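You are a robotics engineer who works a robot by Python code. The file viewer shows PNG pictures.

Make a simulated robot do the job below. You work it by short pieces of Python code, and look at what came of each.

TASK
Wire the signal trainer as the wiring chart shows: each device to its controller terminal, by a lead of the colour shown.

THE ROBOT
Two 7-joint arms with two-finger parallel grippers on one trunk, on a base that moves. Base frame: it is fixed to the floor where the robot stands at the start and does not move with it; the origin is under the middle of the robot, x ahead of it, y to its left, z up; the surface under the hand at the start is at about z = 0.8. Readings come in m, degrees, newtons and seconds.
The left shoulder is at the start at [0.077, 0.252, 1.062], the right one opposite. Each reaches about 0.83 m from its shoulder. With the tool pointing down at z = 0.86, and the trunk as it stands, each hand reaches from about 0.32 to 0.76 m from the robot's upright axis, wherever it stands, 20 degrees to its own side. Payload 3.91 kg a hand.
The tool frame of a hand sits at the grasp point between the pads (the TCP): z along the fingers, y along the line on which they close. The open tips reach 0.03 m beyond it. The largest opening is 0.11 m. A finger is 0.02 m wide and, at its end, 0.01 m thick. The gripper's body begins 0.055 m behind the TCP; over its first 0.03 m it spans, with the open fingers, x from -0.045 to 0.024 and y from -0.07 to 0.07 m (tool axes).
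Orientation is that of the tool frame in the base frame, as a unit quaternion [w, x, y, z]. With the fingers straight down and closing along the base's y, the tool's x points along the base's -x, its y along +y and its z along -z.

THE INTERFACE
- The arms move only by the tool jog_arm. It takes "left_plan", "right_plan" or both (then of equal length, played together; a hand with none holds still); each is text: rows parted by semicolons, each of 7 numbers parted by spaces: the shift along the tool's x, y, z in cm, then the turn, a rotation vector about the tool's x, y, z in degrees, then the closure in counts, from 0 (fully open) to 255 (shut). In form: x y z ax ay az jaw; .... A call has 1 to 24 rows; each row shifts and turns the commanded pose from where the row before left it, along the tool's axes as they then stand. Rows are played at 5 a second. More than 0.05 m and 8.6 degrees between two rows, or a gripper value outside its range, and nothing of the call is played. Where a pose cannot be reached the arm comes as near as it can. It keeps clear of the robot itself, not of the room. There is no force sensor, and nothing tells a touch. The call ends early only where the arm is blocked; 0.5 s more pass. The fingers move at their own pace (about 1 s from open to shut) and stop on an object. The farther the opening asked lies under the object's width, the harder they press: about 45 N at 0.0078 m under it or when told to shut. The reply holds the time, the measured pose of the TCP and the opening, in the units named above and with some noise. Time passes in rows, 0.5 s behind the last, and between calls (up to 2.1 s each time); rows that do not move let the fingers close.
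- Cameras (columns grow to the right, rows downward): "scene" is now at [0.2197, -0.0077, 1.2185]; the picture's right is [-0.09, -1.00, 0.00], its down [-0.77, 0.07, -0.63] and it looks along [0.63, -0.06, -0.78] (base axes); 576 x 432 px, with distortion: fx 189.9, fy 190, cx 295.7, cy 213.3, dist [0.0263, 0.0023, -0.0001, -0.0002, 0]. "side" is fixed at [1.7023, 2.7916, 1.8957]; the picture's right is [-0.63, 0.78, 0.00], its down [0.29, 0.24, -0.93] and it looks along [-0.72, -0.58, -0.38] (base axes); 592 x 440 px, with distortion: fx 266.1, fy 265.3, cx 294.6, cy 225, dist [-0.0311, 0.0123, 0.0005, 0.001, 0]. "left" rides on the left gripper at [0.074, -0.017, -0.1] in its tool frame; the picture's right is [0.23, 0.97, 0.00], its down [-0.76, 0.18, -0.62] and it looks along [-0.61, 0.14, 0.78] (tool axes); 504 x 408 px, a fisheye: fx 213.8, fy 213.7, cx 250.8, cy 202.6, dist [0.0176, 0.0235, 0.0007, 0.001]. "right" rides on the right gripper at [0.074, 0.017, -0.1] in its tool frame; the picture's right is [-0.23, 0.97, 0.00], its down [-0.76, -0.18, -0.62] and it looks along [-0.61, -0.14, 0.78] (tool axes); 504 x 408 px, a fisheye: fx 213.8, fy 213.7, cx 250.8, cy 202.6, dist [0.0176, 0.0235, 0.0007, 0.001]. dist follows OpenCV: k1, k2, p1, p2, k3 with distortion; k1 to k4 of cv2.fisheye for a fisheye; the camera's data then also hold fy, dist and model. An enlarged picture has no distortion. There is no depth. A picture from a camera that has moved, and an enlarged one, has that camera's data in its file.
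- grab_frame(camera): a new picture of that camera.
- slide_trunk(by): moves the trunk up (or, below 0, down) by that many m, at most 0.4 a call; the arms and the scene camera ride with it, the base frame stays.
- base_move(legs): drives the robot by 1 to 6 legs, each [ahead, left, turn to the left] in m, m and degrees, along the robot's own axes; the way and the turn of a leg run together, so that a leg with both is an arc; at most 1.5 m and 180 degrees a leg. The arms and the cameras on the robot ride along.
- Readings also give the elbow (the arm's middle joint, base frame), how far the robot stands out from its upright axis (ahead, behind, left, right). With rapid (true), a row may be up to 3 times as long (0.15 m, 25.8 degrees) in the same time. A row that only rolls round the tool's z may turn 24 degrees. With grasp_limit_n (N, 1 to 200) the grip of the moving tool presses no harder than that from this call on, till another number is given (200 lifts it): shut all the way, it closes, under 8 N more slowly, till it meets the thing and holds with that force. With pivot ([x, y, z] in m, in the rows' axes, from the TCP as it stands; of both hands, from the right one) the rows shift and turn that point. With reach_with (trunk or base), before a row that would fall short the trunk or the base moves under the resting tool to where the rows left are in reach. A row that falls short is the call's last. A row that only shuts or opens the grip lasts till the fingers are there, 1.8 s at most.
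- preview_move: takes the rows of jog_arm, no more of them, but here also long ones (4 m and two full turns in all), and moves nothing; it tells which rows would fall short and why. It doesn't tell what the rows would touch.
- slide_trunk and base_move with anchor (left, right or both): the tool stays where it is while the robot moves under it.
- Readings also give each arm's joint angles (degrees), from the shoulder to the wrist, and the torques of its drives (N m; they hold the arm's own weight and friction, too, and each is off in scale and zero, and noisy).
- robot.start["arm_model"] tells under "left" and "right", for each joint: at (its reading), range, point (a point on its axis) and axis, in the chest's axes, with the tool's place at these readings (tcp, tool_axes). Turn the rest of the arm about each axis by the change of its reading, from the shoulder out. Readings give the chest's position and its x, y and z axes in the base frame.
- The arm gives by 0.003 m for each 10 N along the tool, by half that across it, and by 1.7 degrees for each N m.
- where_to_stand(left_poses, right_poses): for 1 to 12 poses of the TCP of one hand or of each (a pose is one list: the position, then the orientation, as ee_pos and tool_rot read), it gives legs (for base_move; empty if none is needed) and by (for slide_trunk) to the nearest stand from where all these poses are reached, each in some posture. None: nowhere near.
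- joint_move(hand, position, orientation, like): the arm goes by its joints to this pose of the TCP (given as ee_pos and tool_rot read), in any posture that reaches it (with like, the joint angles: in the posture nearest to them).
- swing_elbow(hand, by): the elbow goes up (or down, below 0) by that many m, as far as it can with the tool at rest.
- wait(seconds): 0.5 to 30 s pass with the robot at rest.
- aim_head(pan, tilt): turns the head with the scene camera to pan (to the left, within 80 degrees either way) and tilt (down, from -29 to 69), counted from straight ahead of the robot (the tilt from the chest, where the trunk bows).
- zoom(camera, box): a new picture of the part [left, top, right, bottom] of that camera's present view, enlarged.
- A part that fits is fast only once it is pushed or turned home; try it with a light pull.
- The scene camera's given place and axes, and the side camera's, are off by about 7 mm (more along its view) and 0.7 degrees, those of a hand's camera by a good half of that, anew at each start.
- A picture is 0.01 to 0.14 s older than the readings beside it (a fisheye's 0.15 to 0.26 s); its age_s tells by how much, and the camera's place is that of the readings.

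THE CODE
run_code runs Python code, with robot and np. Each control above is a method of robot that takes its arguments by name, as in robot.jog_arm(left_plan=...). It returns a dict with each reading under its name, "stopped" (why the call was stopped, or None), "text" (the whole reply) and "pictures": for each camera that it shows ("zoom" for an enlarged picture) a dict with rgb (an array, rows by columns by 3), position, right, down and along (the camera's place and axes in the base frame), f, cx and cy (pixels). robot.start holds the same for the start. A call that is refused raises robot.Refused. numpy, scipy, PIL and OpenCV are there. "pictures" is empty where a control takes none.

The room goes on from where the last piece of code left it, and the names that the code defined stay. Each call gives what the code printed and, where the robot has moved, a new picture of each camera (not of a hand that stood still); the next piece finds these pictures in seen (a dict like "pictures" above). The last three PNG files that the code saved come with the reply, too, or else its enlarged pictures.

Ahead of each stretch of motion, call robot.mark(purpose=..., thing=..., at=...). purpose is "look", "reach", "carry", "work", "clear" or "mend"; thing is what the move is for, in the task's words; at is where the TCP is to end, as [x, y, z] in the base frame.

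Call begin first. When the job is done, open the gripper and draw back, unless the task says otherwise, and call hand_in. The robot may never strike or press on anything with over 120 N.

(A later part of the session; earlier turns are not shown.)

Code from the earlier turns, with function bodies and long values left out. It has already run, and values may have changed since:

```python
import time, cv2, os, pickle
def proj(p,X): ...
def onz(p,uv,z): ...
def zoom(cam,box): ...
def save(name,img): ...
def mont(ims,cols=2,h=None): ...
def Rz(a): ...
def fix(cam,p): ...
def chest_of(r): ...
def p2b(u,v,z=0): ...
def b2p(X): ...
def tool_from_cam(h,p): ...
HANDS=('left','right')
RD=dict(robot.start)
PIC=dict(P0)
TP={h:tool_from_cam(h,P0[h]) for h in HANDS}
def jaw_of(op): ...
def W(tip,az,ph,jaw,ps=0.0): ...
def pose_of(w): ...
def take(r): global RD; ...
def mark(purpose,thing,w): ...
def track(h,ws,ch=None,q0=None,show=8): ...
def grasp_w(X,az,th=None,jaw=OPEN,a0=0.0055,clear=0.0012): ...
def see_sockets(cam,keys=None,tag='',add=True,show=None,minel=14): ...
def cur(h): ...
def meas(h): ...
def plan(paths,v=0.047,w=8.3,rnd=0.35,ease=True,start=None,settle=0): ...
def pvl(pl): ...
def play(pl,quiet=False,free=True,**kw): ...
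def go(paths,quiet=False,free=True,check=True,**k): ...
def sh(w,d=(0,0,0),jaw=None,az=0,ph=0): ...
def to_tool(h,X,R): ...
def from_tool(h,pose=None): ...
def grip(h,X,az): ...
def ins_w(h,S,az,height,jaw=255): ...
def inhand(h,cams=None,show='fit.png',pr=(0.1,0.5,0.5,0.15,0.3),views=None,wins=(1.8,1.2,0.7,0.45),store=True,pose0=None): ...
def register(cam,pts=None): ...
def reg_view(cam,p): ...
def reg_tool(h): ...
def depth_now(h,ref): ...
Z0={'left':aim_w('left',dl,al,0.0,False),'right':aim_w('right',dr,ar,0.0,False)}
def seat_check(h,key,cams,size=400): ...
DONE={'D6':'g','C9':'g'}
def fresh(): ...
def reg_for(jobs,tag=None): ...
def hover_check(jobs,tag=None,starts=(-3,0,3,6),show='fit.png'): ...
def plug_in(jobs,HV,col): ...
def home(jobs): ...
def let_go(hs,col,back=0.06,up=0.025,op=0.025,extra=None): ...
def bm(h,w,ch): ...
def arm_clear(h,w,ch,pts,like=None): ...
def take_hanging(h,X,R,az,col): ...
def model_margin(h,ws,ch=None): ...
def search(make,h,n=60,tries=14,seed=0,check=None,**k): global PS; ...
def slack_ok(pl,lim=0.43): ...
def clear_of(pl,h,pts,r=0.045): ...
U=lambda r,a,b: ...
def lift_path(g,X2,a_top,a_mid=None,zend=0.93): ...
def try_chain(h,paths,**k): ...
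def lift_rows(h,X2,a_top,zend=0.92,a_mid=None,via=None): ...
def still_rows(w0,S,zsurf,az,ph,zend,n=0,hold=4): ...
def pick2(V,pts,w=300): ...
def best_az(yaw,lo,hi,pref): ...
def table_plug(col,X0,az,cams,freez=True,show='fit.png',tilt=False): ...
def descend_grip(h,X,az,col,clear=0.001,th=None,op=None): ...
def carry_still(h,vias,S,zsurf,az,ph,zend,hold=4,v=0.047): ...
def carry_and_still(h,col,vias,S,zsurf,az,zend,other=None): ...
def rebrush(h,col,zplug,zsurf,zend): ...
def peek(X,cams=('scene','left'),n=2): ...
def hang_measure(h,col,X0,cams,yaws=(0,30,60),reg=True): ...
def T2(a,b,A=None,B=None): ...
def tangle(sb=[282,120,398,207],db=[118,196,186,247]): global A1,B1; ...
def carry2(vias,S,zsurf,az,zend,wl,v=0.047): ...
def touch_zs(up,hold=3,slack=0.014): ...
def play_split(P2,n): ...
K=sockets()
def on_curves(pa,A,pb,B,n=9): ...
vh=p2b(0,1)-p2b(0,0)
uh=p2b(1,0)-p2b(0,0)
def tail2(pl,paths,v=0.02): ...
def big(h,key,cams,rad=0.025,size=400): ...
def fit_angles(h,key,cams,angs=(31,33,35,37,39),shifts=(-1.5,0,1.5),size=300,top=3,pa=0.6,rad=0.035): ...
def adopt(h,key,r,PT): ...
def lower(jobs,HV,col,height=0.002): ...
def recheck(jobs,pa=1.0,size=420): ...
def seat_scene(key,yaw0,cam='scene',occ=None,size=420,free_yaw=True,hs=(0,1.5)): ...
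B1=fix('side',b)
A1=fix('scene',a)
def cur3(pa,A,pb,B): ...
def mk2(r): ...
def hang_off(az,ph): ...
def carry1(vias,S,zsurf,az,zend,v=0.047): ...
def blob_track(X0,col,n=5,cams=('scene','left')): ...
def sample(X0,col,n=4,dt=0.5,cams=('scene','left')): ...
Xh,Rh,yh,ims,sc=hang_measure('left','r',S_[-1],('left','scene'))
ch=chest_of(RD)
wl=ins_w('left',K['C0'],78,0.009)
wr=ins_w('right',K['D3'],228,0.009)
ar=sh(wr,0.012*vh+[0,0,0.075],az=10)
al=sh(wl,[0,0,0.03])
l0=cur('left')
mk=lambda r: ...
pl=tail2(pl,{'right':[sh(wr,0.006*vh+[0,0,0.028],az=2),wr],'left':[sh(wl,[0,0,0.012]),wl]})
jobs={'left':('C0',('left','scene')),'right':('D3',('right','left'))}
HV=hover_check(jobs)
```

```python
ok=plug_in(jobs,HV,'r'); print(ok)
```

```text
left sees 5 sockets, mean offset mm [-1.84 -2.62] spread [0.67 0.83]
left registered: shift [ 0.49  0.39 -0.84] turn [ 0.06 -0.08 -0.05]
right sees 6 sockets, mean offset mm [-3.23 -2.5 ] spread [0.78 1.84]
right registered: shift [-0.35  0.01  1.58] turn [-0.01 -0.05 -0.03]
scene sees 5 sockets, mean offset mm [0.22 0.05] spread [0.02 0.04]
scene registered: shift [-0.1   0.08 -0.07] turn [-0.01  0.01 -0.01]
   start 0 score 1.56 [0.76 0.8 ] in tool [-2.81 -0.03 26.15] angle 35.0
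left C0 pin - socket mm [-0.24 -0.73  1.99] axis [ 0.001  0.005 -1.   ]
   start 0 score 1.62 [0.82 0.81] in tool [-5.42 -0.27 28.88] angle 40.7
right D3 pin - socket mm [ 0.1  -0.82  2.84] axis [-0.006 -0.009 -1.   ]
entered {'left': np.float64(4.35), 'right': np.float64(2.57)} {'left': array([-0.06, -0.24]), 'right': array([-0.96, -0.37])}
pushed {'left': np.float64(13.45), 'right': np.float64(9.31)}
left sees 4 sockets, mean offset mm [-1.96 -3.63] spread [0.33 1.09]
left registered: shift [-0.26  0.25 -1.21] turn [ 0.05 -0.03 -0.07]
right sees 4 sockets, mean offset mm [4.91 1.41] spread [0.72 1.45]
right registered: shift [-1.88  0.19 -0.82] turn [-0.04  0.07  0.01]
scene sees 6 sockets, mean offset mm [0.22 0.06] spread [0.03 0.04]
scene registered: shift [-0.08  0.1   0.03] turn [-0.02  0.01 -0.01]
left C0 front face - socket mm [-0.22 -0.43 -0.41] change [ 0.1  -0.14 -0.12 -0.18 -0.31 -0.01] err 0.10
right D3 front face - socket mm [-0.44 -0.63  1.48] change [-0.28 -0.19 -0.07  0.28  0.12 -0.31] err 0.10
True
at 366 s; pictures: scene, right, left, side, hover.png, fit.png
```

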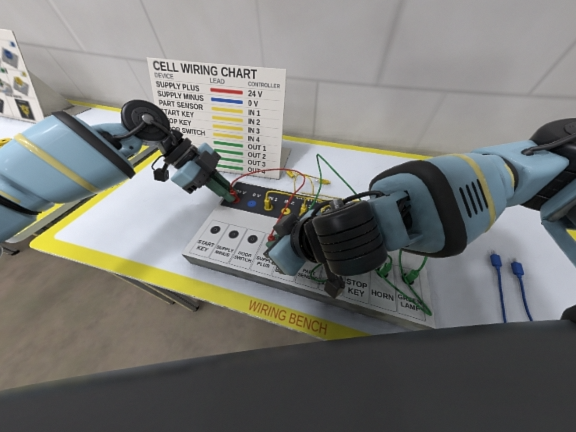

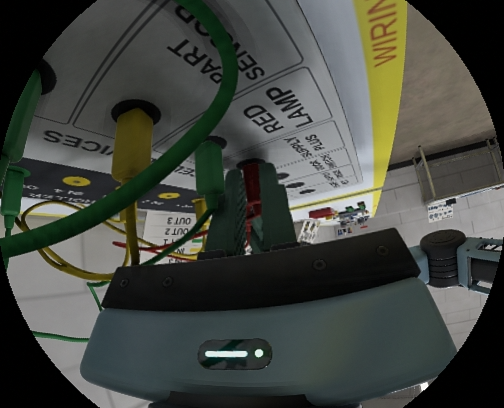

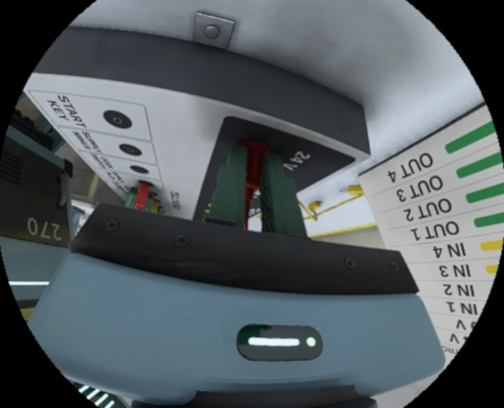

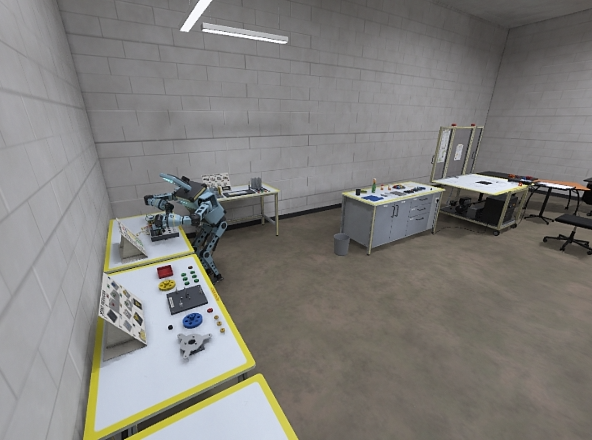

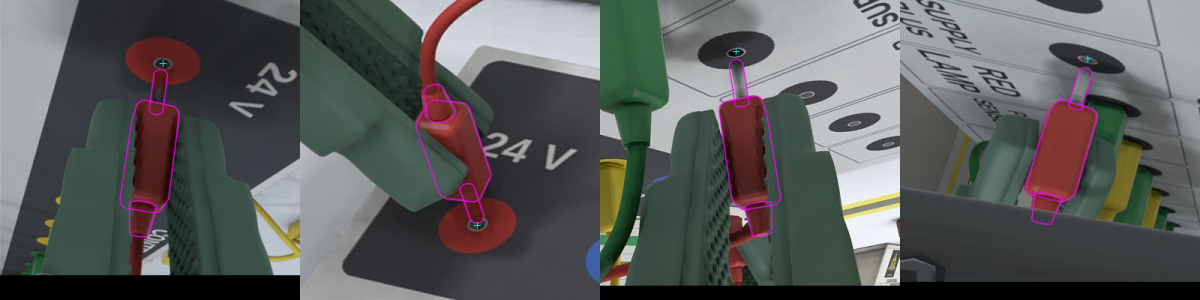

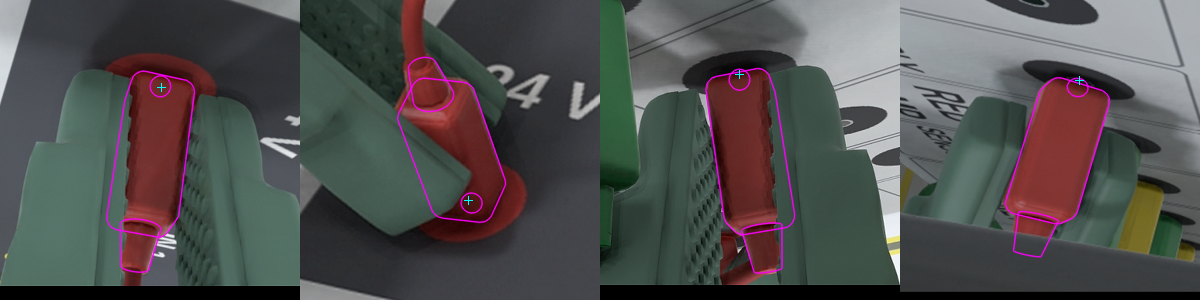

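```python
take(RD) if False else fresh()
for h in HANDS: TP[h]=tool_from_cam(h,PIC[h])
print(depth_now('right',Z0['right']),meas('right'),cur('right'),RD['right_joint torques'],RD['right_joint angles'])
reg_for(jobs); ims=seat_check('right','D3',('right','left'),size=500); save('fit.png',mont(ims,2))
z=zoom('right',[110,110,310,272]); save('a.png',cv2.resize(z['rgb'],None,fx=1.6,fy=1.6,interpolation=cv2.INTER_CUBIC))
```

```text
9.306188930591986 [  0.5916   0.2051   0.8633 228.1937 -40.7995   0.8199 255.    ] [  0.5902   0.206    0.8516 228.0927 -40.0225   0.0275 255.    ] [7.62, -1.08, -0.87, 0.45, 1.92, -0.22, 0.17] [121.5, 27.2, -96.8, 134.3, 46.2, -68.7, 70.2]
left sees 4 sockets, mean offset mm [-1.96 -3.63] spread [0.33 1.09]
left registered: shift [-0.26  0.25 -1.21] turn [ 0.05 -0.03 -0.07]
right sees 4 sockets, mean offset mm [4.92 1.41] spread [0.71 1.45]
right registered: shift [-1.87  0.17 -0.83] turn [-0.04  0.07  0.01]
scene sees 5 sockets, mean offset mm [0.21 0.05] spread [0.02 0.04]
scene registered: shift [-0.1   0.09  0.02] turn [-0.02  0.01 -0.01]
right D3 front face - socket mm [-0.45 -0.67  1.5 ] change [-0.29 -0.2  -0.05  0.21  0.14 -0.28] err 0.10
at 366 s; pictures: fit.png, a.png
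```

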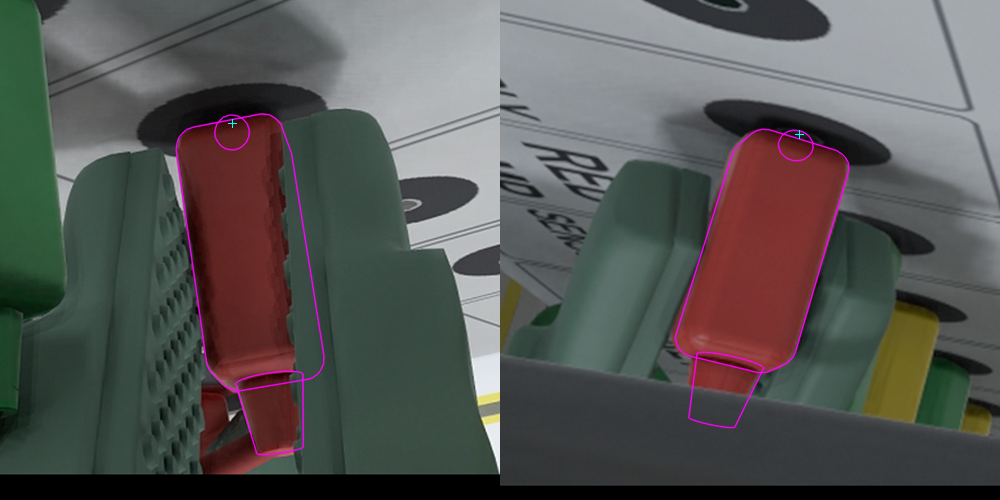

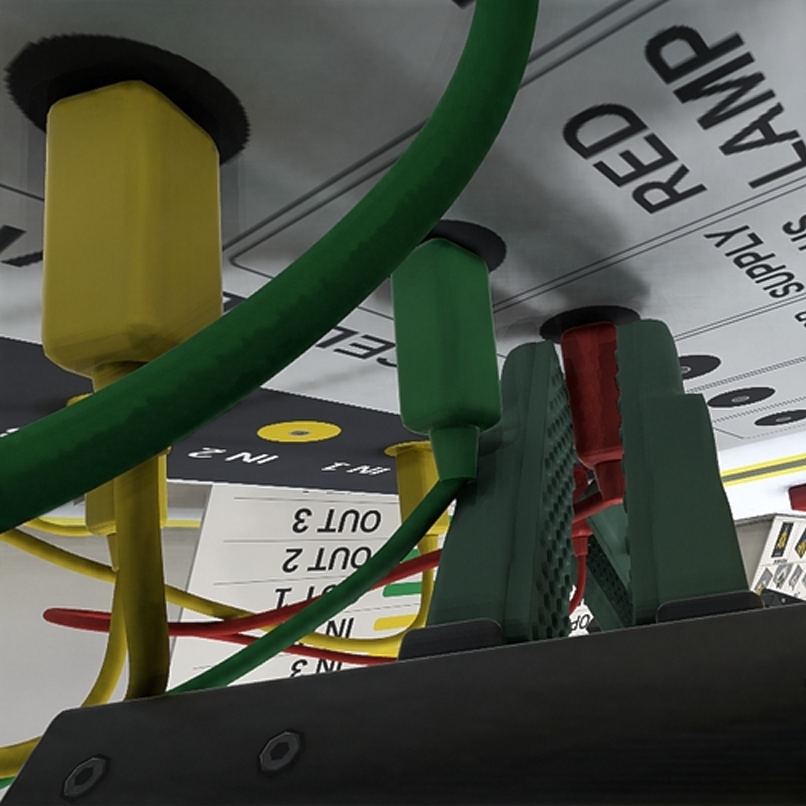

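```python
P,T=reg_tool('right')
for k,hh in(('D4',0.0293),('D4',0.0373),('D5',0.0373),('D6',0.0373)): print(k,hh,(T.T@(K[k]+[0,0,hh]-P)*1e3).round(1))
print('panel height of finger corners',[round(((P+T@np.array([x,y,0.0305]))[2]-0.8508)*1e3,1) for x in(-0.0097,0.0097) for y in(-0.016,0.016)])
p=fix('right',z); p=reg_view('right',p); print(proj(p,K['D4']+[0,0,0.0373])*1.6, proj(p,K['D5']+[0,0,0.0373])*1.6)
```

```text
D4 0.0293 [ 18.7 -18.3  -8.9]
D4 0.0373 [ 13.5 -18.4 -14.9]
D5 0.0373 [ 46.6 -36.3 -43.1]
D6 0.0373 [ 79.7 -54.2 -71.2]
panel height of finger corners [np.float64(18.0), np.float64(17.6), np.float64(5.4), np.float64(4.9)]
[[461.0699 476.4408]] [[141.1998 441.349 ]]
at 366 s; pictures: none, as the robot has not moved
```

```python
def about(w,C,da):
    w=np.array(w,float); w[:2]=C[:2]+(Rz(da)@(w[:3]-C))[:2]; w[3]+=da; return w
Xc=from_tool('right')[0]; w0=cur('right'); w0[:3]=meas('right')[:3]
rows=np.array([sh(w0,[0,0,-0.003]),about(sh(w0,[0,0,-0.001]),Xc,-5),about(sh(w0,[0,0,-0.001]),Xc,-11),about(sh(w0,[0,0,-0.002]),Xc,-17)]+[about(sh(w0,[0,0,z]),Xc,-17) for z in(-0.007,-0.011,-0.011,-0.011)])
print(pvl({'right':rows})); mark('mend','red lead: turn clear of the next plug and press home',about(sh(w0,[0,0,-0.0015]),Xc,-17))
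play({'right':rows},free=False,quiet=True); print(depth_now('right',Z0['right']),meas('right'),RD['right_joint torques'])
reg_for(jobs); ims=seat_check('right','D3',('right','left'),size=500); save('fit.png',mont(ims,2))
```

```text
every row is in reach
11.826895952895544 [  0.5895   0.2064   0.8608 210.9967 -41.1657  -0.2441 255.    ] [10.2, 1.6, 1.21, -1.36, 1.04, -0.6, -0.02]
left sees 4 sockets, mean offset mm [-1.79 -3.43] spread [0.32 1.06]
left registered: shift [-0.32  0.18 -1.15] turn [ 0.05 -0.03 -0.08]
right sees 2 sockets, mean offset mm [-0.72 -0.27] spread [0.08 0.1 ]
right registered: shift [ 0.16 -0.12  0.14] turn [ 0.01 -0.01 -0.01]
scene sees 5 sockets, mean offset mm [0.18 0.12] spread [0.03 0.04]
scene registered: shift [-0.11  0.06  0.06] turn [-0.02  0.01 -0.  ]
right D3 front face - socket mm [-0.26 -0.4   0.35] change [-0.73 -0.24  0.1   0.12 -0.35 -0.28] err 0.11
at 368 s; pictures: scene, right, side, fit.png
```

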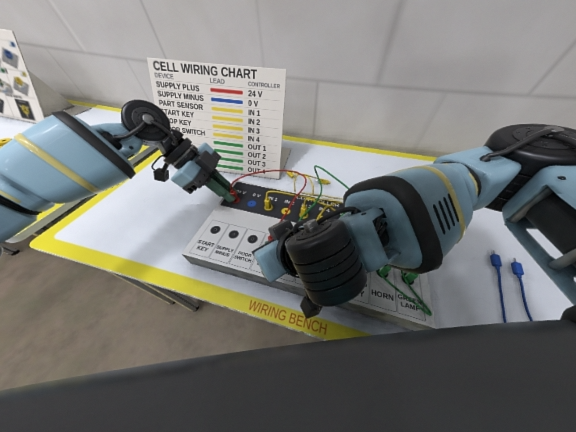

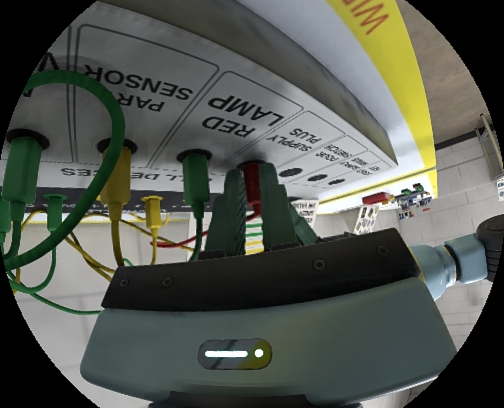

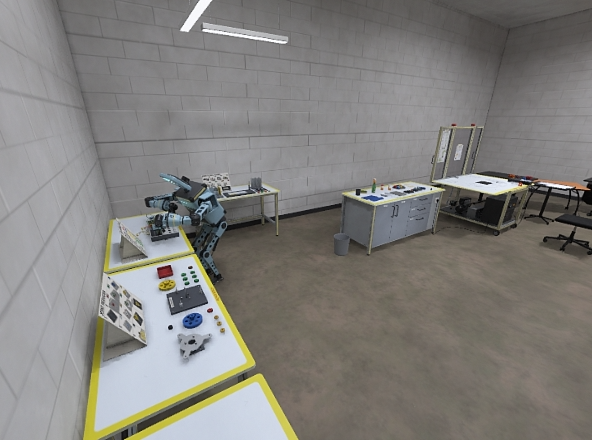

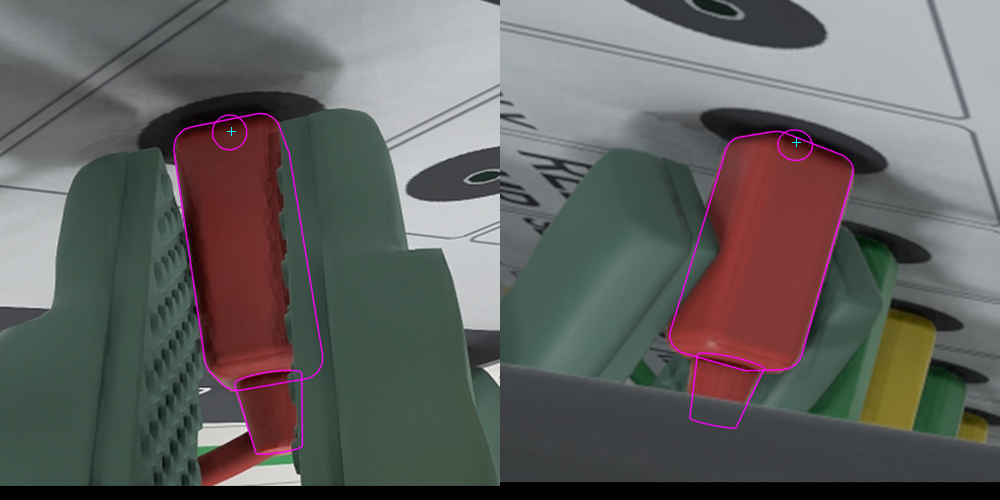

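```python
DONE.update({'C0':'r','D3':'r'})
let_go(HANDS,'r',back=0.035,up=0.03,op=0.023,extra={'left':[-0.015,0.05,0.02],'right':[0.02,-0.04,0.10]})
tangle(sb=[265,145,395,243],db=[122,204,186,252])
```

```text
left tip [0.7225 0.3753 0.9395] ang [ 77.9  -34.6   -0.69] open 0.0228 q [115, 44, -68, 82, -66, 91, 116] elbow z 1.0414
right tip [0.5917 0.1516 1.0177] ang [211.01 -40.21  -0.26] open 0.0227 q [136, 30, -75, 136, 75, -88, 78] elbow z 1.1418
t 370.3 chest [0.2266, 0.166, 1.0718] base [0.1668, 0.164, 2.6]
left miss mm [ 1.  -1.1 -0.5] deg [-0.06  0.24 -0.05] off [-0.9  2.7 -1.2]
right miss mm [-0.  -2.7  0.1] deg [-0.09 -0.19 -0.29] off [-1.4  2.7  1.3]
at 370 s; pictures: scene, right, left, side, a.png, b.png
```

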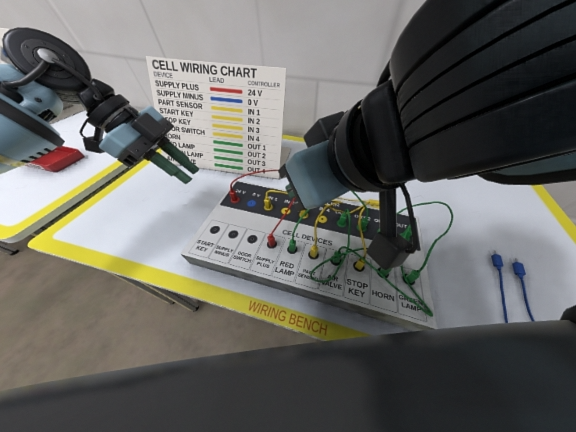

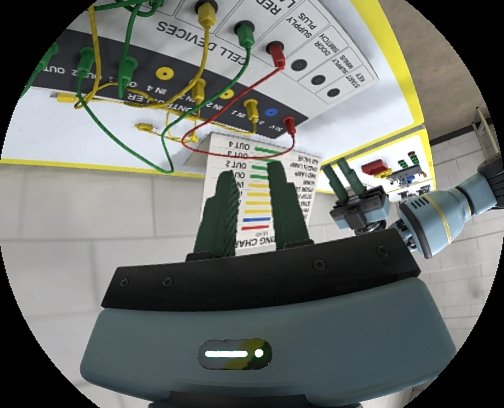

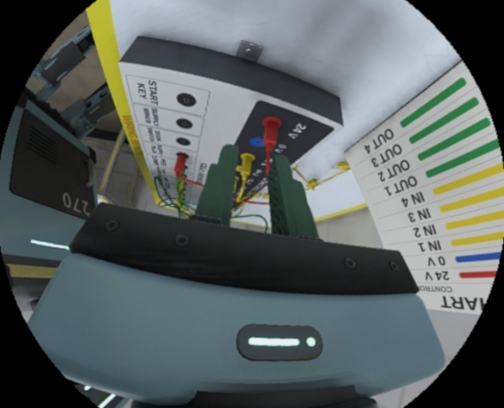

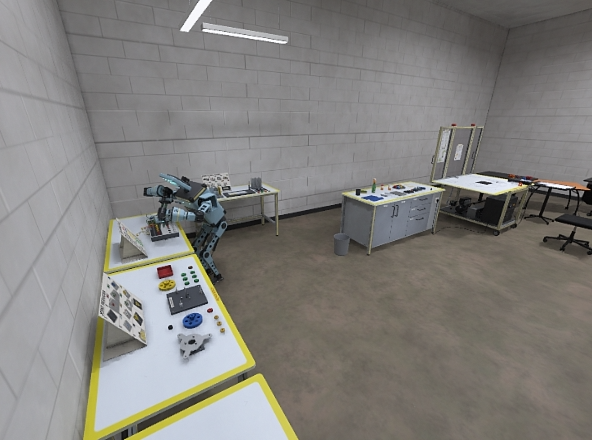

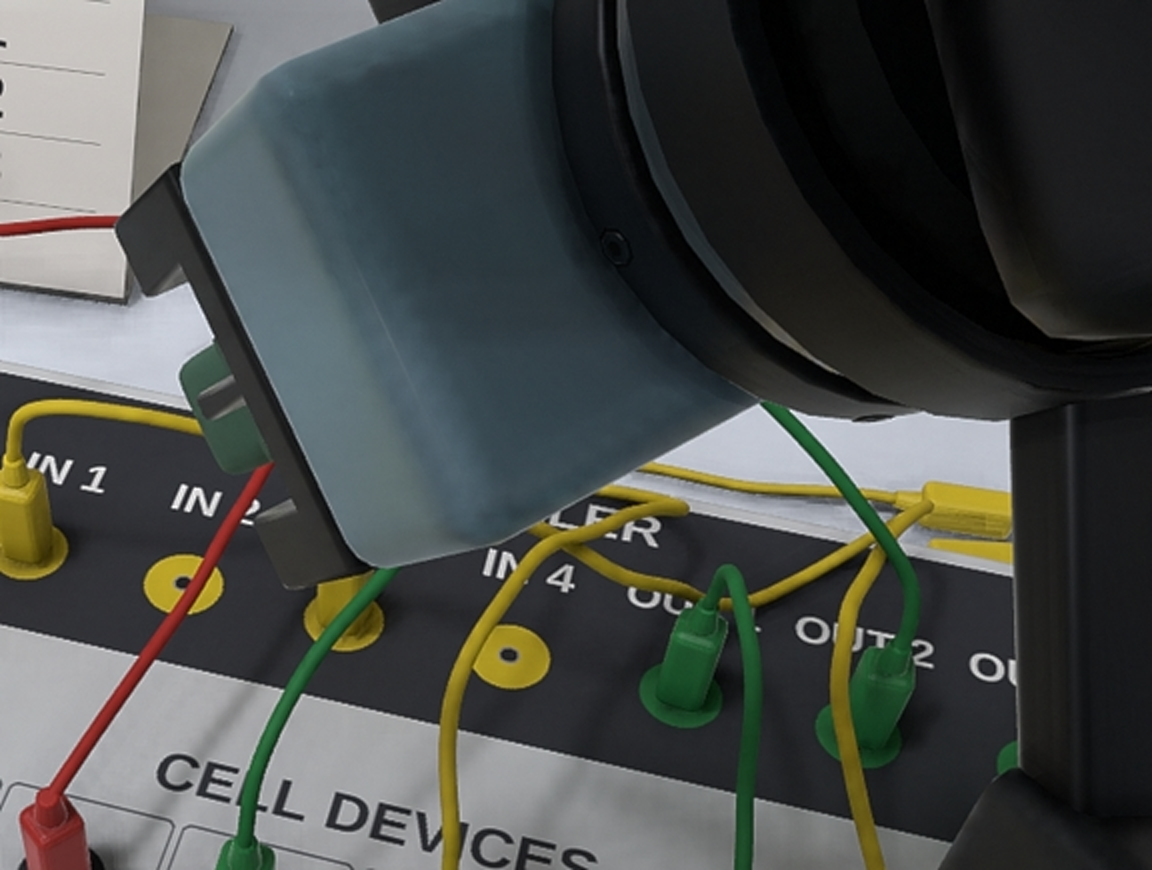

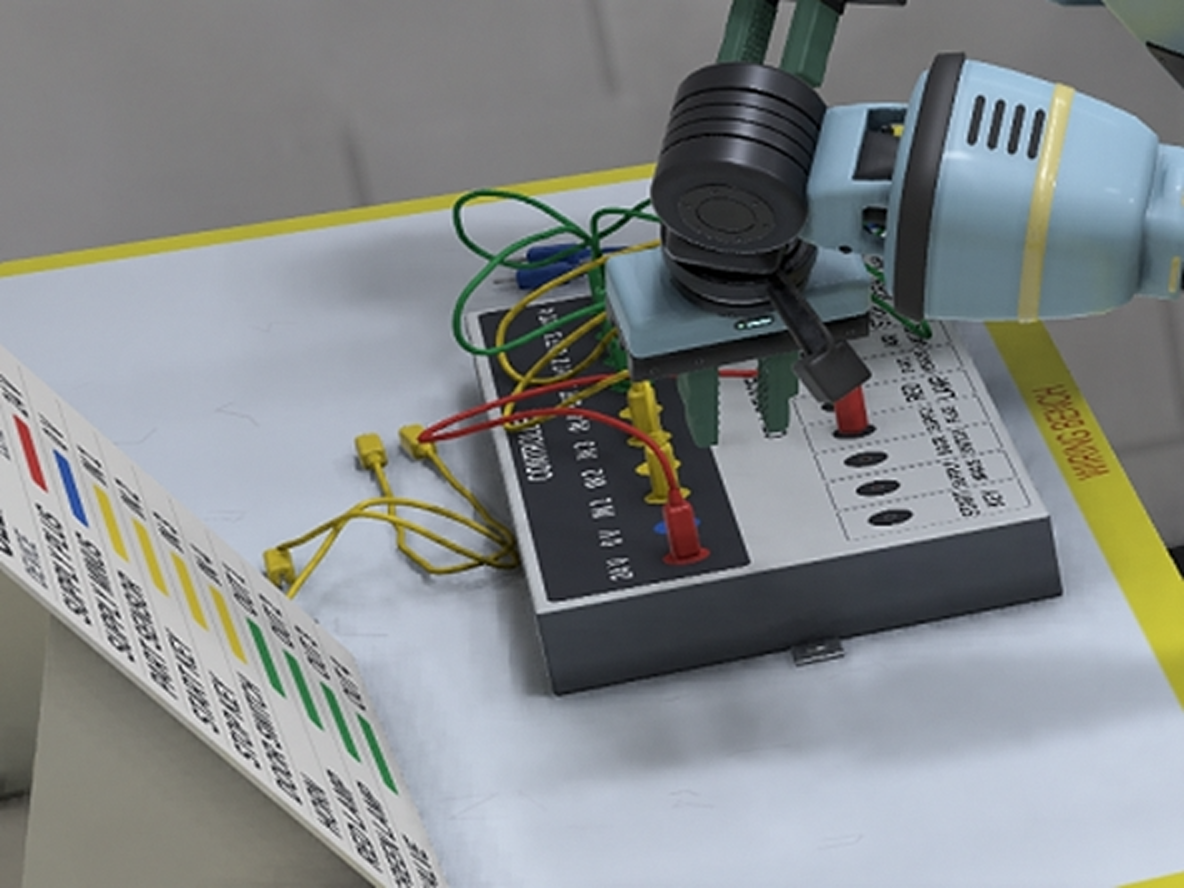

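```python
for c in('right',): register(c,see_sockets(c,add=False))
Xf=onz(B1,np.array([370,447])/2,0.808)[0]; Xn=onz(B1,np.array([415,438])/2,0.808)[0]; print(Xf,b2p(Xf),Xn,b2p(Xn))
print(onz(A1,np.array([975,508])/2,0.808))
z=zoom('right',[40,60,220,206]); R1=fix('right',z); save('a.png',cv2.resize(z['rgb'],None,fx=2,fy=2,interpolation=cv2.INTER_CUBIC))
z=zoom('left',[285,145,365,210]); L1=fix('left',z); save('b.png',cv2.resize(z['rgb'],None,fx=1.5,fy=1.5,interpolation=cv2.INTER_CUBIC))
XB,azB=table_plug('y',onz(A1,np.array([975,508])/2,0.808)[0],-100,('scene','right'),freez=False); print(b2p(XB))
```

```text
right sees 10 sockets, mean offset mm [1.1  0.64] spread [0.09 0.17]
right registered: shift [-1.26 -0.25  0.4 ] turn [-0.09  0.01 -0.02]
[ 0.7401 -0.0844  0.808 ] [ 0.1867 -0.1561] [ 0.7175 -0.0785  0.808 ] [ 0.1634 -0.158 ]
[[ 0.7402 -0.0868  0.808 ]]
plug y [ 0.74   -0.0827  0.808 ] az -107.0 tilt [-0. -0.] score [0.69 0.92]
[ 0.1861 -0.1545]
at 370 s; pictures: a.png, b.png, fit.png
```

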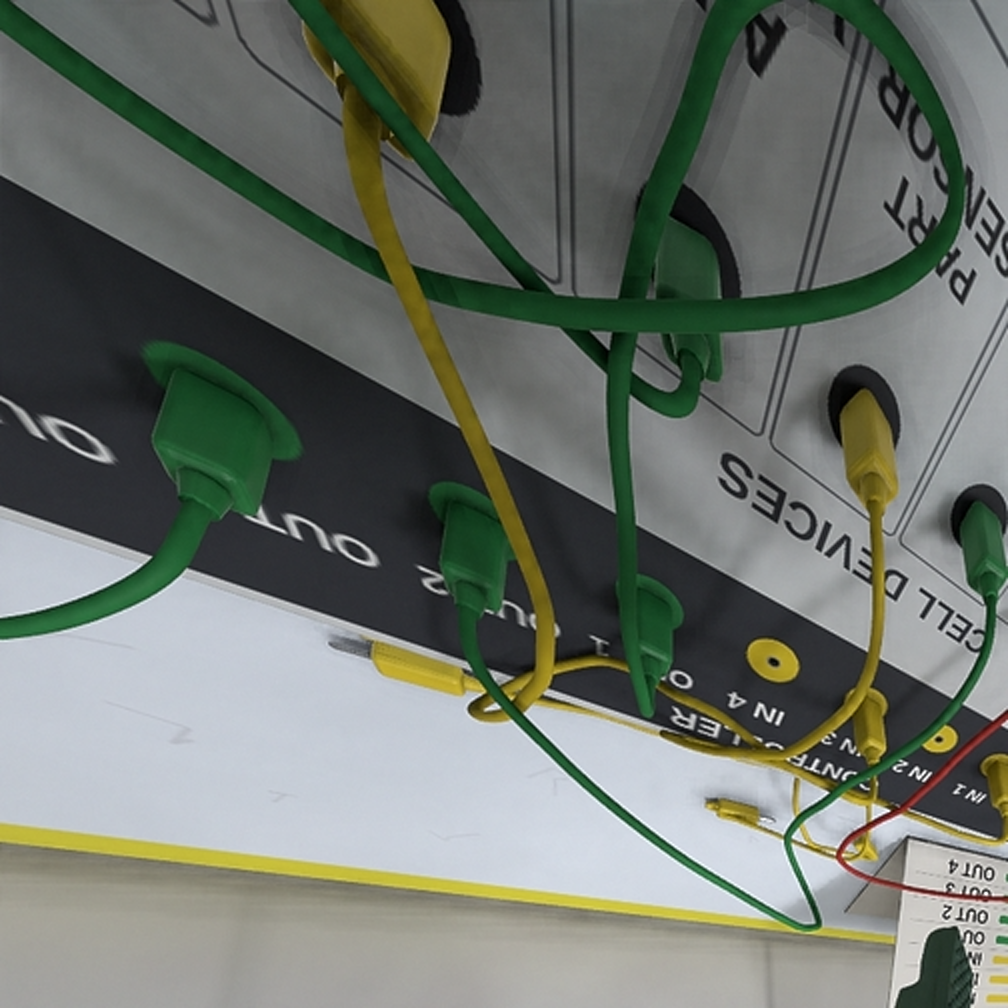

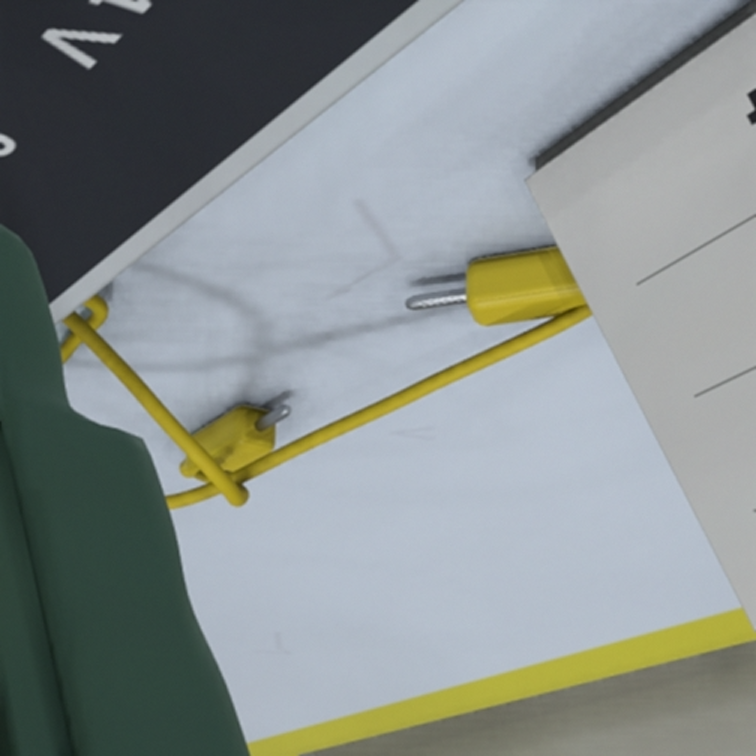

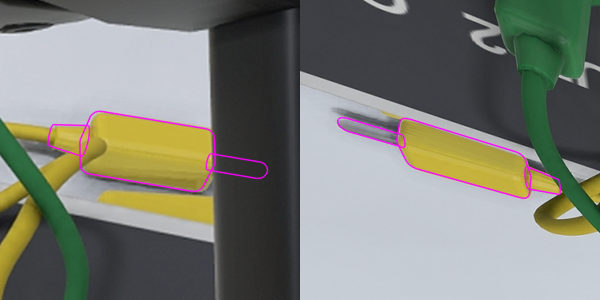

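```python
ch=chest_of(RD); TOPS=np.array([K[k]+[0,0,0.037] for k in DONE]); azB=azB%360
print('top grasp',[(t,bm('right',grasp_w(XB,azB,th=t),ch)) for t in(0,10,20,30)])
for u,v in((0.30,-0.15),(0.33,-0.17)):
  Y=p2b(u,v); Y[2]=0.8075
  for a in(320,335,350):
    g=grasp_w(Y,a,th=58); print((u,v),Y.round(3),a,bm('right',g,ch),arm_clear('right',g,ch,TOPS))
jw=jaw_of(0.018); g=grasp_w(np.r_[XB[:2],0.8075],azB,th=20,jaw=jw,a0=0.004,clear=0.002); pre=sh(g,-0.008*(Rz(azB)@np.array([1,0,0.]))+[0,0,0.04])
mk=lambda r:{'right':[W([U(r,.66,.71),U(r,0.0,.06),U(r,1.02,1.05)],U(r,222,238),U(r,-25,-5),jw),W([U(r,.735,.75),U(r,-.07,-.06),U(r,0.94,0.97)],U(r,245,252),U(r,5,16),jw),pre]}
pl=search(mk,'right',settle=2,n=30); track('right',pl['right'])
```

```text
top grasp [(0, 36), (10, 30), (20, 27), (30, 21)]
(0.3, -0.15) [ 0.849 -0.116  0.808] 320 28 [([0.53, -0.25, 0.97], 0.073), ([0.55, -0.23, 1.06], 0.09), ([0.56, -0.19, 1.12], 0.091)]
(0.3, -0.15) [ 0.849 -0.116  0.808] 335 37 [([0.51, -0.29, 0.98], 0.072), ([0.53, -0.27, 1.07], 0.081), ([0.55, -0.23, 1.13], 0.081)]
(0.3, -0.15) [ 0.849 -0.116  0.808] 350 39 [([0.47, -0.32, 0.97], 0.073), ([0.5, -0.31, 1.05], 0.081), ([0.52, -0.28, 1.12], 0.083)]
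(0.33, -0.17) [ 0.871 -0.145  0.808] 320 32 [([0.53, -0.26, 0.98], 0.089), ([0.55, -0.24, 1.06], 0.112), ([0.56, -0.21, 1.11], 0.116)]
(0.33, -0.17) [ 0.871 -0.145  0.808] 335 42 [([0.5, -0.29, 0.98], 0.089), ([0.53, -0.28, 1.07], 0.105), ([0.54, -0.25, 1.12], 0.107)]
(0.33, -0.17) [ 0.871 -0.145  0.808] 350 44 [([0.47, -0.32, 0.98], 0.098), ([0.5, -0.31, 1.06], 0.105), ([0.52, -0.29, 1.11], 0.107)]
try 0 of 30 rows 13 margin 12
    [  0.69   0.05   1.05 229.62  -7.72   0.   213.  ]
    [  0.75  -0.07   0.96 248.99   6.03   0.   213.  ]
    [  0.74  -0.08   0.85 252.96  20.     0.   213.  ]
    ([134, 32, -72, 132, 79, -88, 70], [0.55, -0.23, 1.13], 11, 10)
    ([135, 36, -72, 125, 88, -88, 56], [0.54, -0.25, 1.13], 19, 19)
    ([134, 36, -71, 116, 95, -92, 43], [0.54, -0.25, 1.13], 22, 17)
    ([133, 35, -69, 106, 99, -100, 31], [0.54, -0.24, 1.13], 15, 17)
    ([138, 35, -77, 98, 104, -101, 18], [0.54, -0.24, 1.14], 13, 18)
    ([141, 36, -86, 92, 106, -101, 5], [0.53, -0.25, 1.16], 13, 17)
    ([144, 37, -95, 88, 107, -99, -8], [0.53, -0.25, 1.16], 15, 16)
    ([141, 37, -98, 85, 103, -100, -18], [0.53, -0.25, 1.15], 14, 11)
    ([138, 36, -102, 85, 99, -99, -21], [0.54, -0.24, 1.13], 15, 7)
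    ([134, 33, -105, 85, 95, -99, -21], [0.55, -0.23, 1.11], 16, 6)
    ([134, 32, -109, 84, 94, -97, -21], [0.55, -0.22, 1.11], 18, 4)
    ([134, 32, -109, 84, 94, -97, -21], [0.55, -0.22, 1.11], 18, 0)
    ([134, 32, -109, 84, 94, -97, -21], [0.55, -0.22, 1.11], 18, 0)
    ([134, 32, -109, 84, 94, -97, -21], [0.55, -0.22, 1.11], 18, 0)
at 370 s; pictures: scene, side
```

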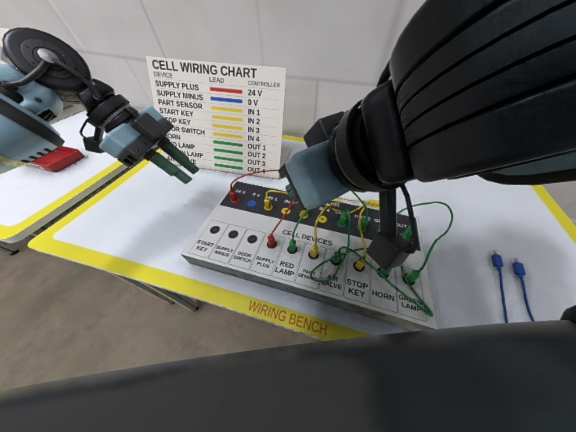

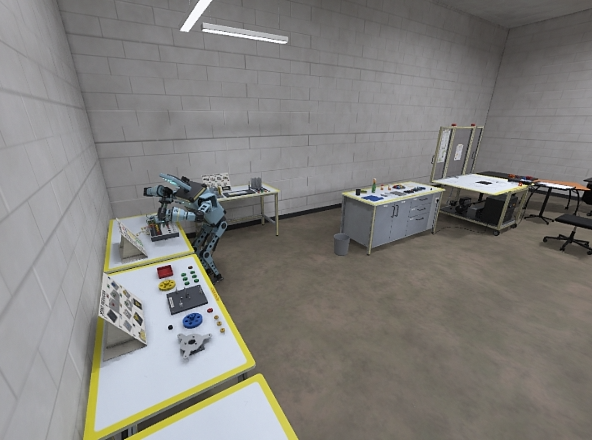

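```python
pre=sh(g,-0.022*(Rz(azB)@np.array([1,0,0.]))+0.004*uh+[0,0,0.045])
mk=lambda r:{'right':[W([U(r,.66,.71),U(r,0.0,.06),U(r,1.02,1.05)],U(r,222,238),U(r,-25,-5),jw),W([U(r,.745,.76),U(r,-.065,-.055),U(r,0.94,0.97)],U(r,245,252),U(r,5,16),jw),pre]}
pl=search(mk,'right',settle=2,n=30); mark('reach','plug of a yellow lead',g); play(pl)
XB,azB=table_plug('y',np.r_[XB[:2],0.8075],azB,('right','scene'),freez=False,show='f1.png')
XN,azN=table_plug('y',np.r_[Xn[:2],0.8075],azB+5,('right',),freez=False,show='f2.png'); print(b2p(XB),b2p(XN))
a=zoom('scene',[265,145,395,243]); A1=fix('scene',a); save('a.png',cv2.resize(a['rgb'],None,fx=1.6,fy=1.6,interpolation=cv2.INTER_CUBIC))
```

```text
try 0 of 30 rows 13 margin 12
    [  0.69   0.05   1.05 229.62  -7.72   0.   213.  ]
    [  0.76  -0.06   0.96 248.99   6.03   0.   213.  ]
    [  0.75  -0.07   0.85 252.96  20.     0.   213.  ]
right tip [ 0.7479 -0.064   0.8497] ang [253.09  20.13   0.18] open 0.0175 q [127, 30, -99, 81, 88, -103, -21] elbow z 1.0874
t 373.2 chest [0.2253, 0.1657, 1.0767] base [0.1668, 0.164, 2.6]
right miss mm [-1.2  2.8 -2. ] deg [0.13 0.13 0.18] off [-0.1 -0.2  3.3]
plug y [ 0.7402 -0.0839  0.8075] az 254.1 tilt [ 0. -0.] score [0.87 0.85]
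plug y [ 0.7167 -0.0782  0.8075] az 261.7 tilt [0. 0.] score [0.91]
[ 0.1866 -0.1556] [ 0.1626 -0.158 ]
at 373 s; pictures: scene, right, side, f1.png, f2.png, a.png
```

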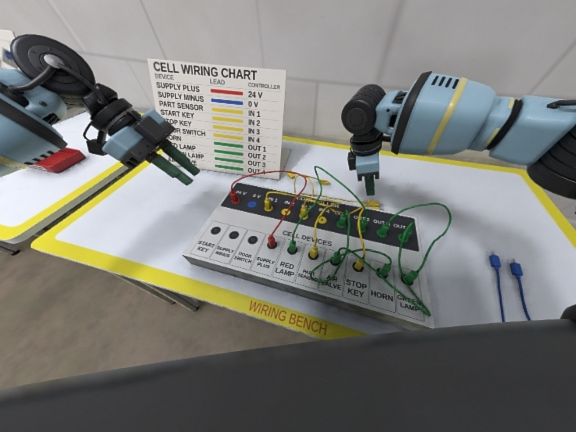

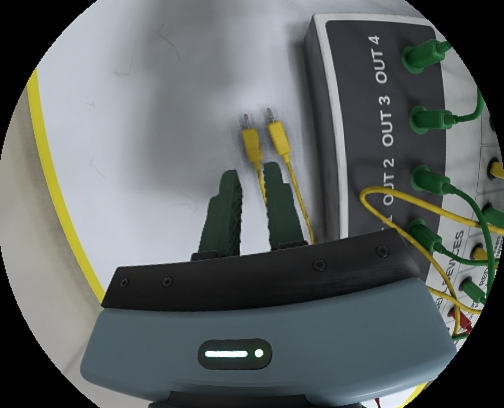

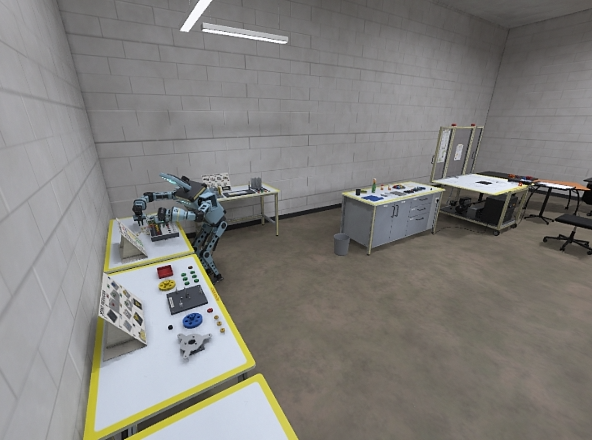

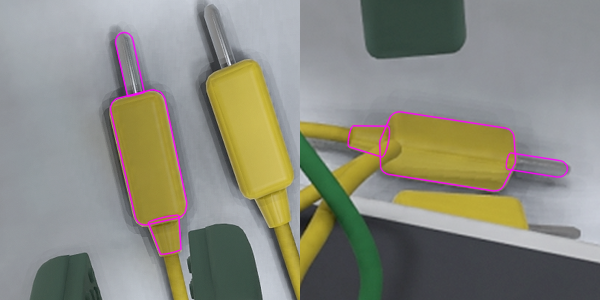

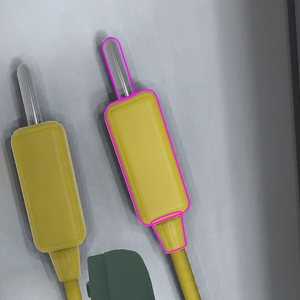

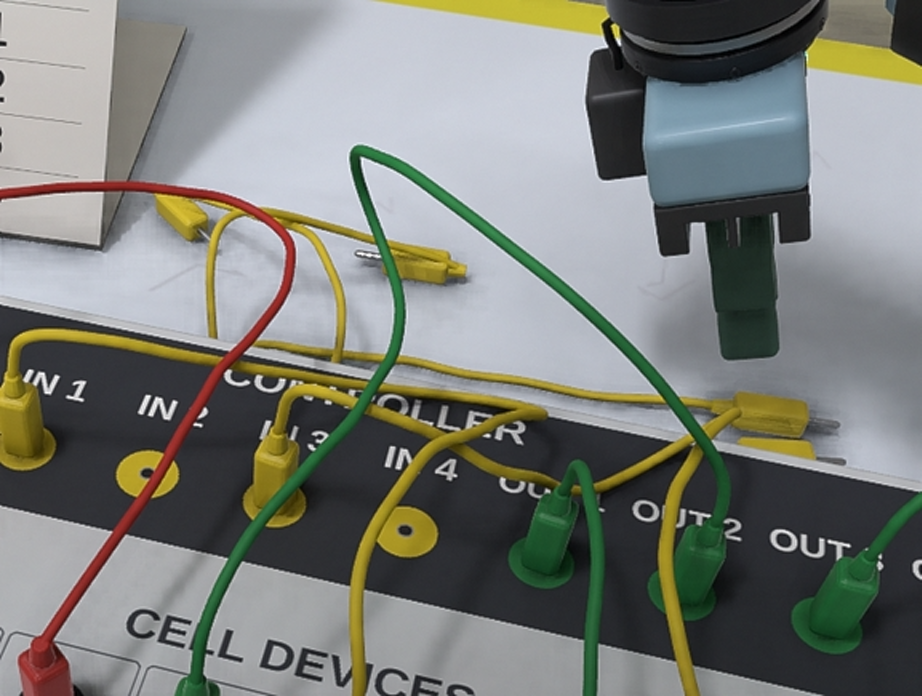

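```python
a=256.0; n_=Rz(a)@np.array([0,1,0.]); g=sh(grasp_w(XB,a,th=20,jaw=jw,a0=-0.003,clear=0.0022),0.0016*n_); print(n_,n_@uh)
mark('reach','plug of a yellow lead',g)
go({'right':[sh(g,[0,0,0.016])]},v=0.014,settle=2,quiet=True); e=(meas('right')-g)[:3]; print('over the gap',(e*1e3).round(1),e@n_*1e3)
X1,az1=table_plug('y',XB,azB,('right',),freez=False,show='f1.png'); print('plug in tool',to_tool('right',X1,Rz(az1))[0]*1e3)
g=sh(grasp_w(X1,a,th=20,jaw=jw,a0=-0.003,clear=0.0022),0.0016*n_); e=(meas('right')-g)[:3]
play({'right':np.array([sh(g,[0,0,z]) for z in (0.013,0.007,0.002,0,0)])},quiet=True); e=(meas('right')-g)[:3]; print('miss',(e*1e3).round(1))
X1,az1=table_plug('y',X1,az1,('right',),freez=False,show='f2.png'); print('plug in tool',to_tool('right',X1,Rz(az1))[0]*1e3)
if abs(e[2])<0.0022: grip('right',X1,az1); inhand('right',cams=('right',))
```

```text
[ 0.9703 -0.2419  0.    ] 0.995586025699975
over the gap [-0.   0.7 17.4] -0.1774772724331284
plug y [ 0.7403 -0.084   0.8075] az 253.9 tilt [ 0. -0.] score [0.95]
plug in tool [-2.2511  1.2481 47.5745]
miss [1.7 0.  1.8]
plug y [ 0.7419 -0.0843  0.8075] az 254.8 tilt [ 0. -0.] score [0.94]
plug in tool [ 2.7047  1.6454 32.7622]
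grip right 0.0116 plug in tool [ 2.7  0.  32.8] angle 69.9
in hand right [ 2.82 -0.29 32.46] angle 69.7 change [ 0.    0.32 -0.29 -0.24 -0.43] [[89, 12, 58]] err 0.16
at 376 s; pictures: scene, right, side, f1.png, f2.png, fit.png
```

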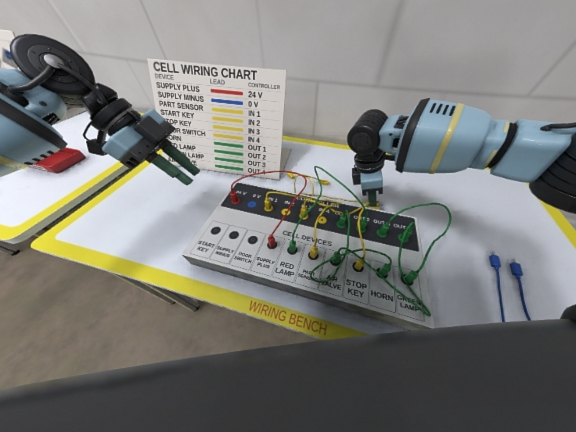

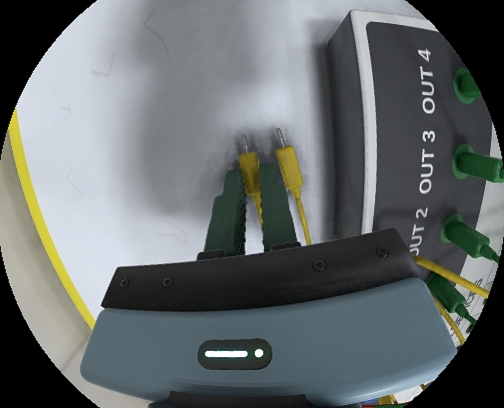

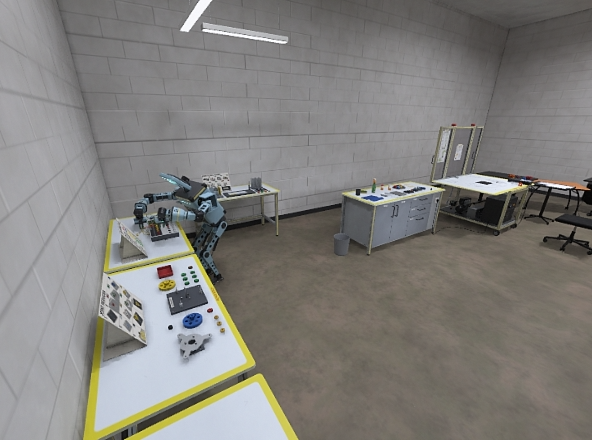

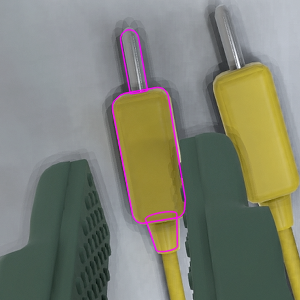

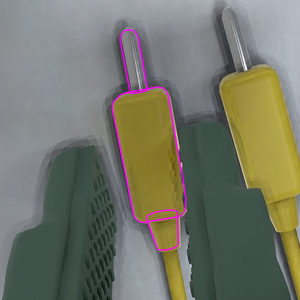

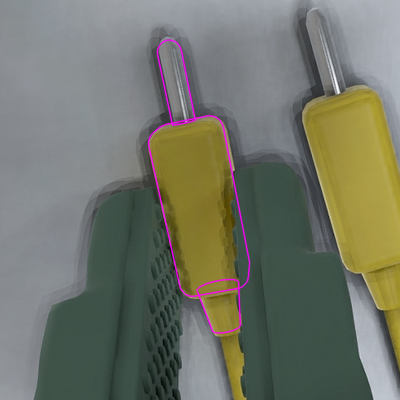

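```python
Y=p2b(0.33,-0.18); Y[2]=0.8075; aY=335.0; w0=cur('right'); Xc=from_tool('right')[0]
wE=about(w0,Xc,aY-w0[3]); wE[:2]+=(Y-Xc)[:2]; wE[2]=meas('right')[2]+0.0003
mid=(w0+wE)/2; mid[2]+=0.016
A=plan({'right':[sh(w0*0.92+wE*0.08,[0,0,0.014]),mid,sh(w0*0.05+wE*0.95,[0,0,0.012]),wE]},v=0.022,settle=1)['right']
jw=jaw_of(0.021); g=grasp_w(Y,aY,th=58,jaw=jw,clear=0.0022)
B=plan({'right':[g]},start={'right':sh(wE,jaw=jw)},settle=2)['right']; B=np.vstack([sh(wE,jaw=jw),B])
t=pvl({'right':np.vstack([A,B])}); print(len(A),len(B),t)
if 'every row' in t:
    mark('carry','yellow lead: lay its plug in the open',wE); play({'right':A},quiet=True); print((meas('right')-wE)[:3]*1e3)
    Y1=from_tool('right')[0]; Y1[2]=0.8075; g=grasp_w(Y1,aY,th=58,jaw=jw,clear=0.0022); w1=sh(cur('right'),jaw=jw)
    B=np.vstack([w1,plan({'right':[g]},start={'right':w1},settle=2)['right']])
    mark('reach','plug of the yellow lead, at the tilt for plugging',g); play({'right':B})
    X1,az1=table_plug('y',Y1,aY,('right',),freez=False); print('plug in tool',to_tool('right',X1,Rz(az1))[0]*1e3)
    tangle(sb=[265,135,405,240],db=[122,204,186,252])
```

```text
12 9 every row is in reach
[-0.6201 -2.0258 -0.0236]
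right tip [ 0.8704 -0.1578  0.811 ] ang [334.95  57.99  -0.04] open 0.0208 q [119, 46, -110, 97, 22, -70, -76] elbow z 1.0496
t 380.9 chest [0.2252, 0.166, 1.0807] base [0.1668, 0.164, 2.6]
right miss mm [-0.1  1.3 -0.8] deg [-0.05 -0.01 -0.04] off [-1.2 -0.3  0.8]
plug y [ 0.8689 -0.1598  0.8075] az 306.1 tilt [-0. -0.] score [0.89]
plug in tool [-3.221   2.4813 31.9588]
at 381 s; pictures: scene, right, side, fit.png, a.png, b.png
```

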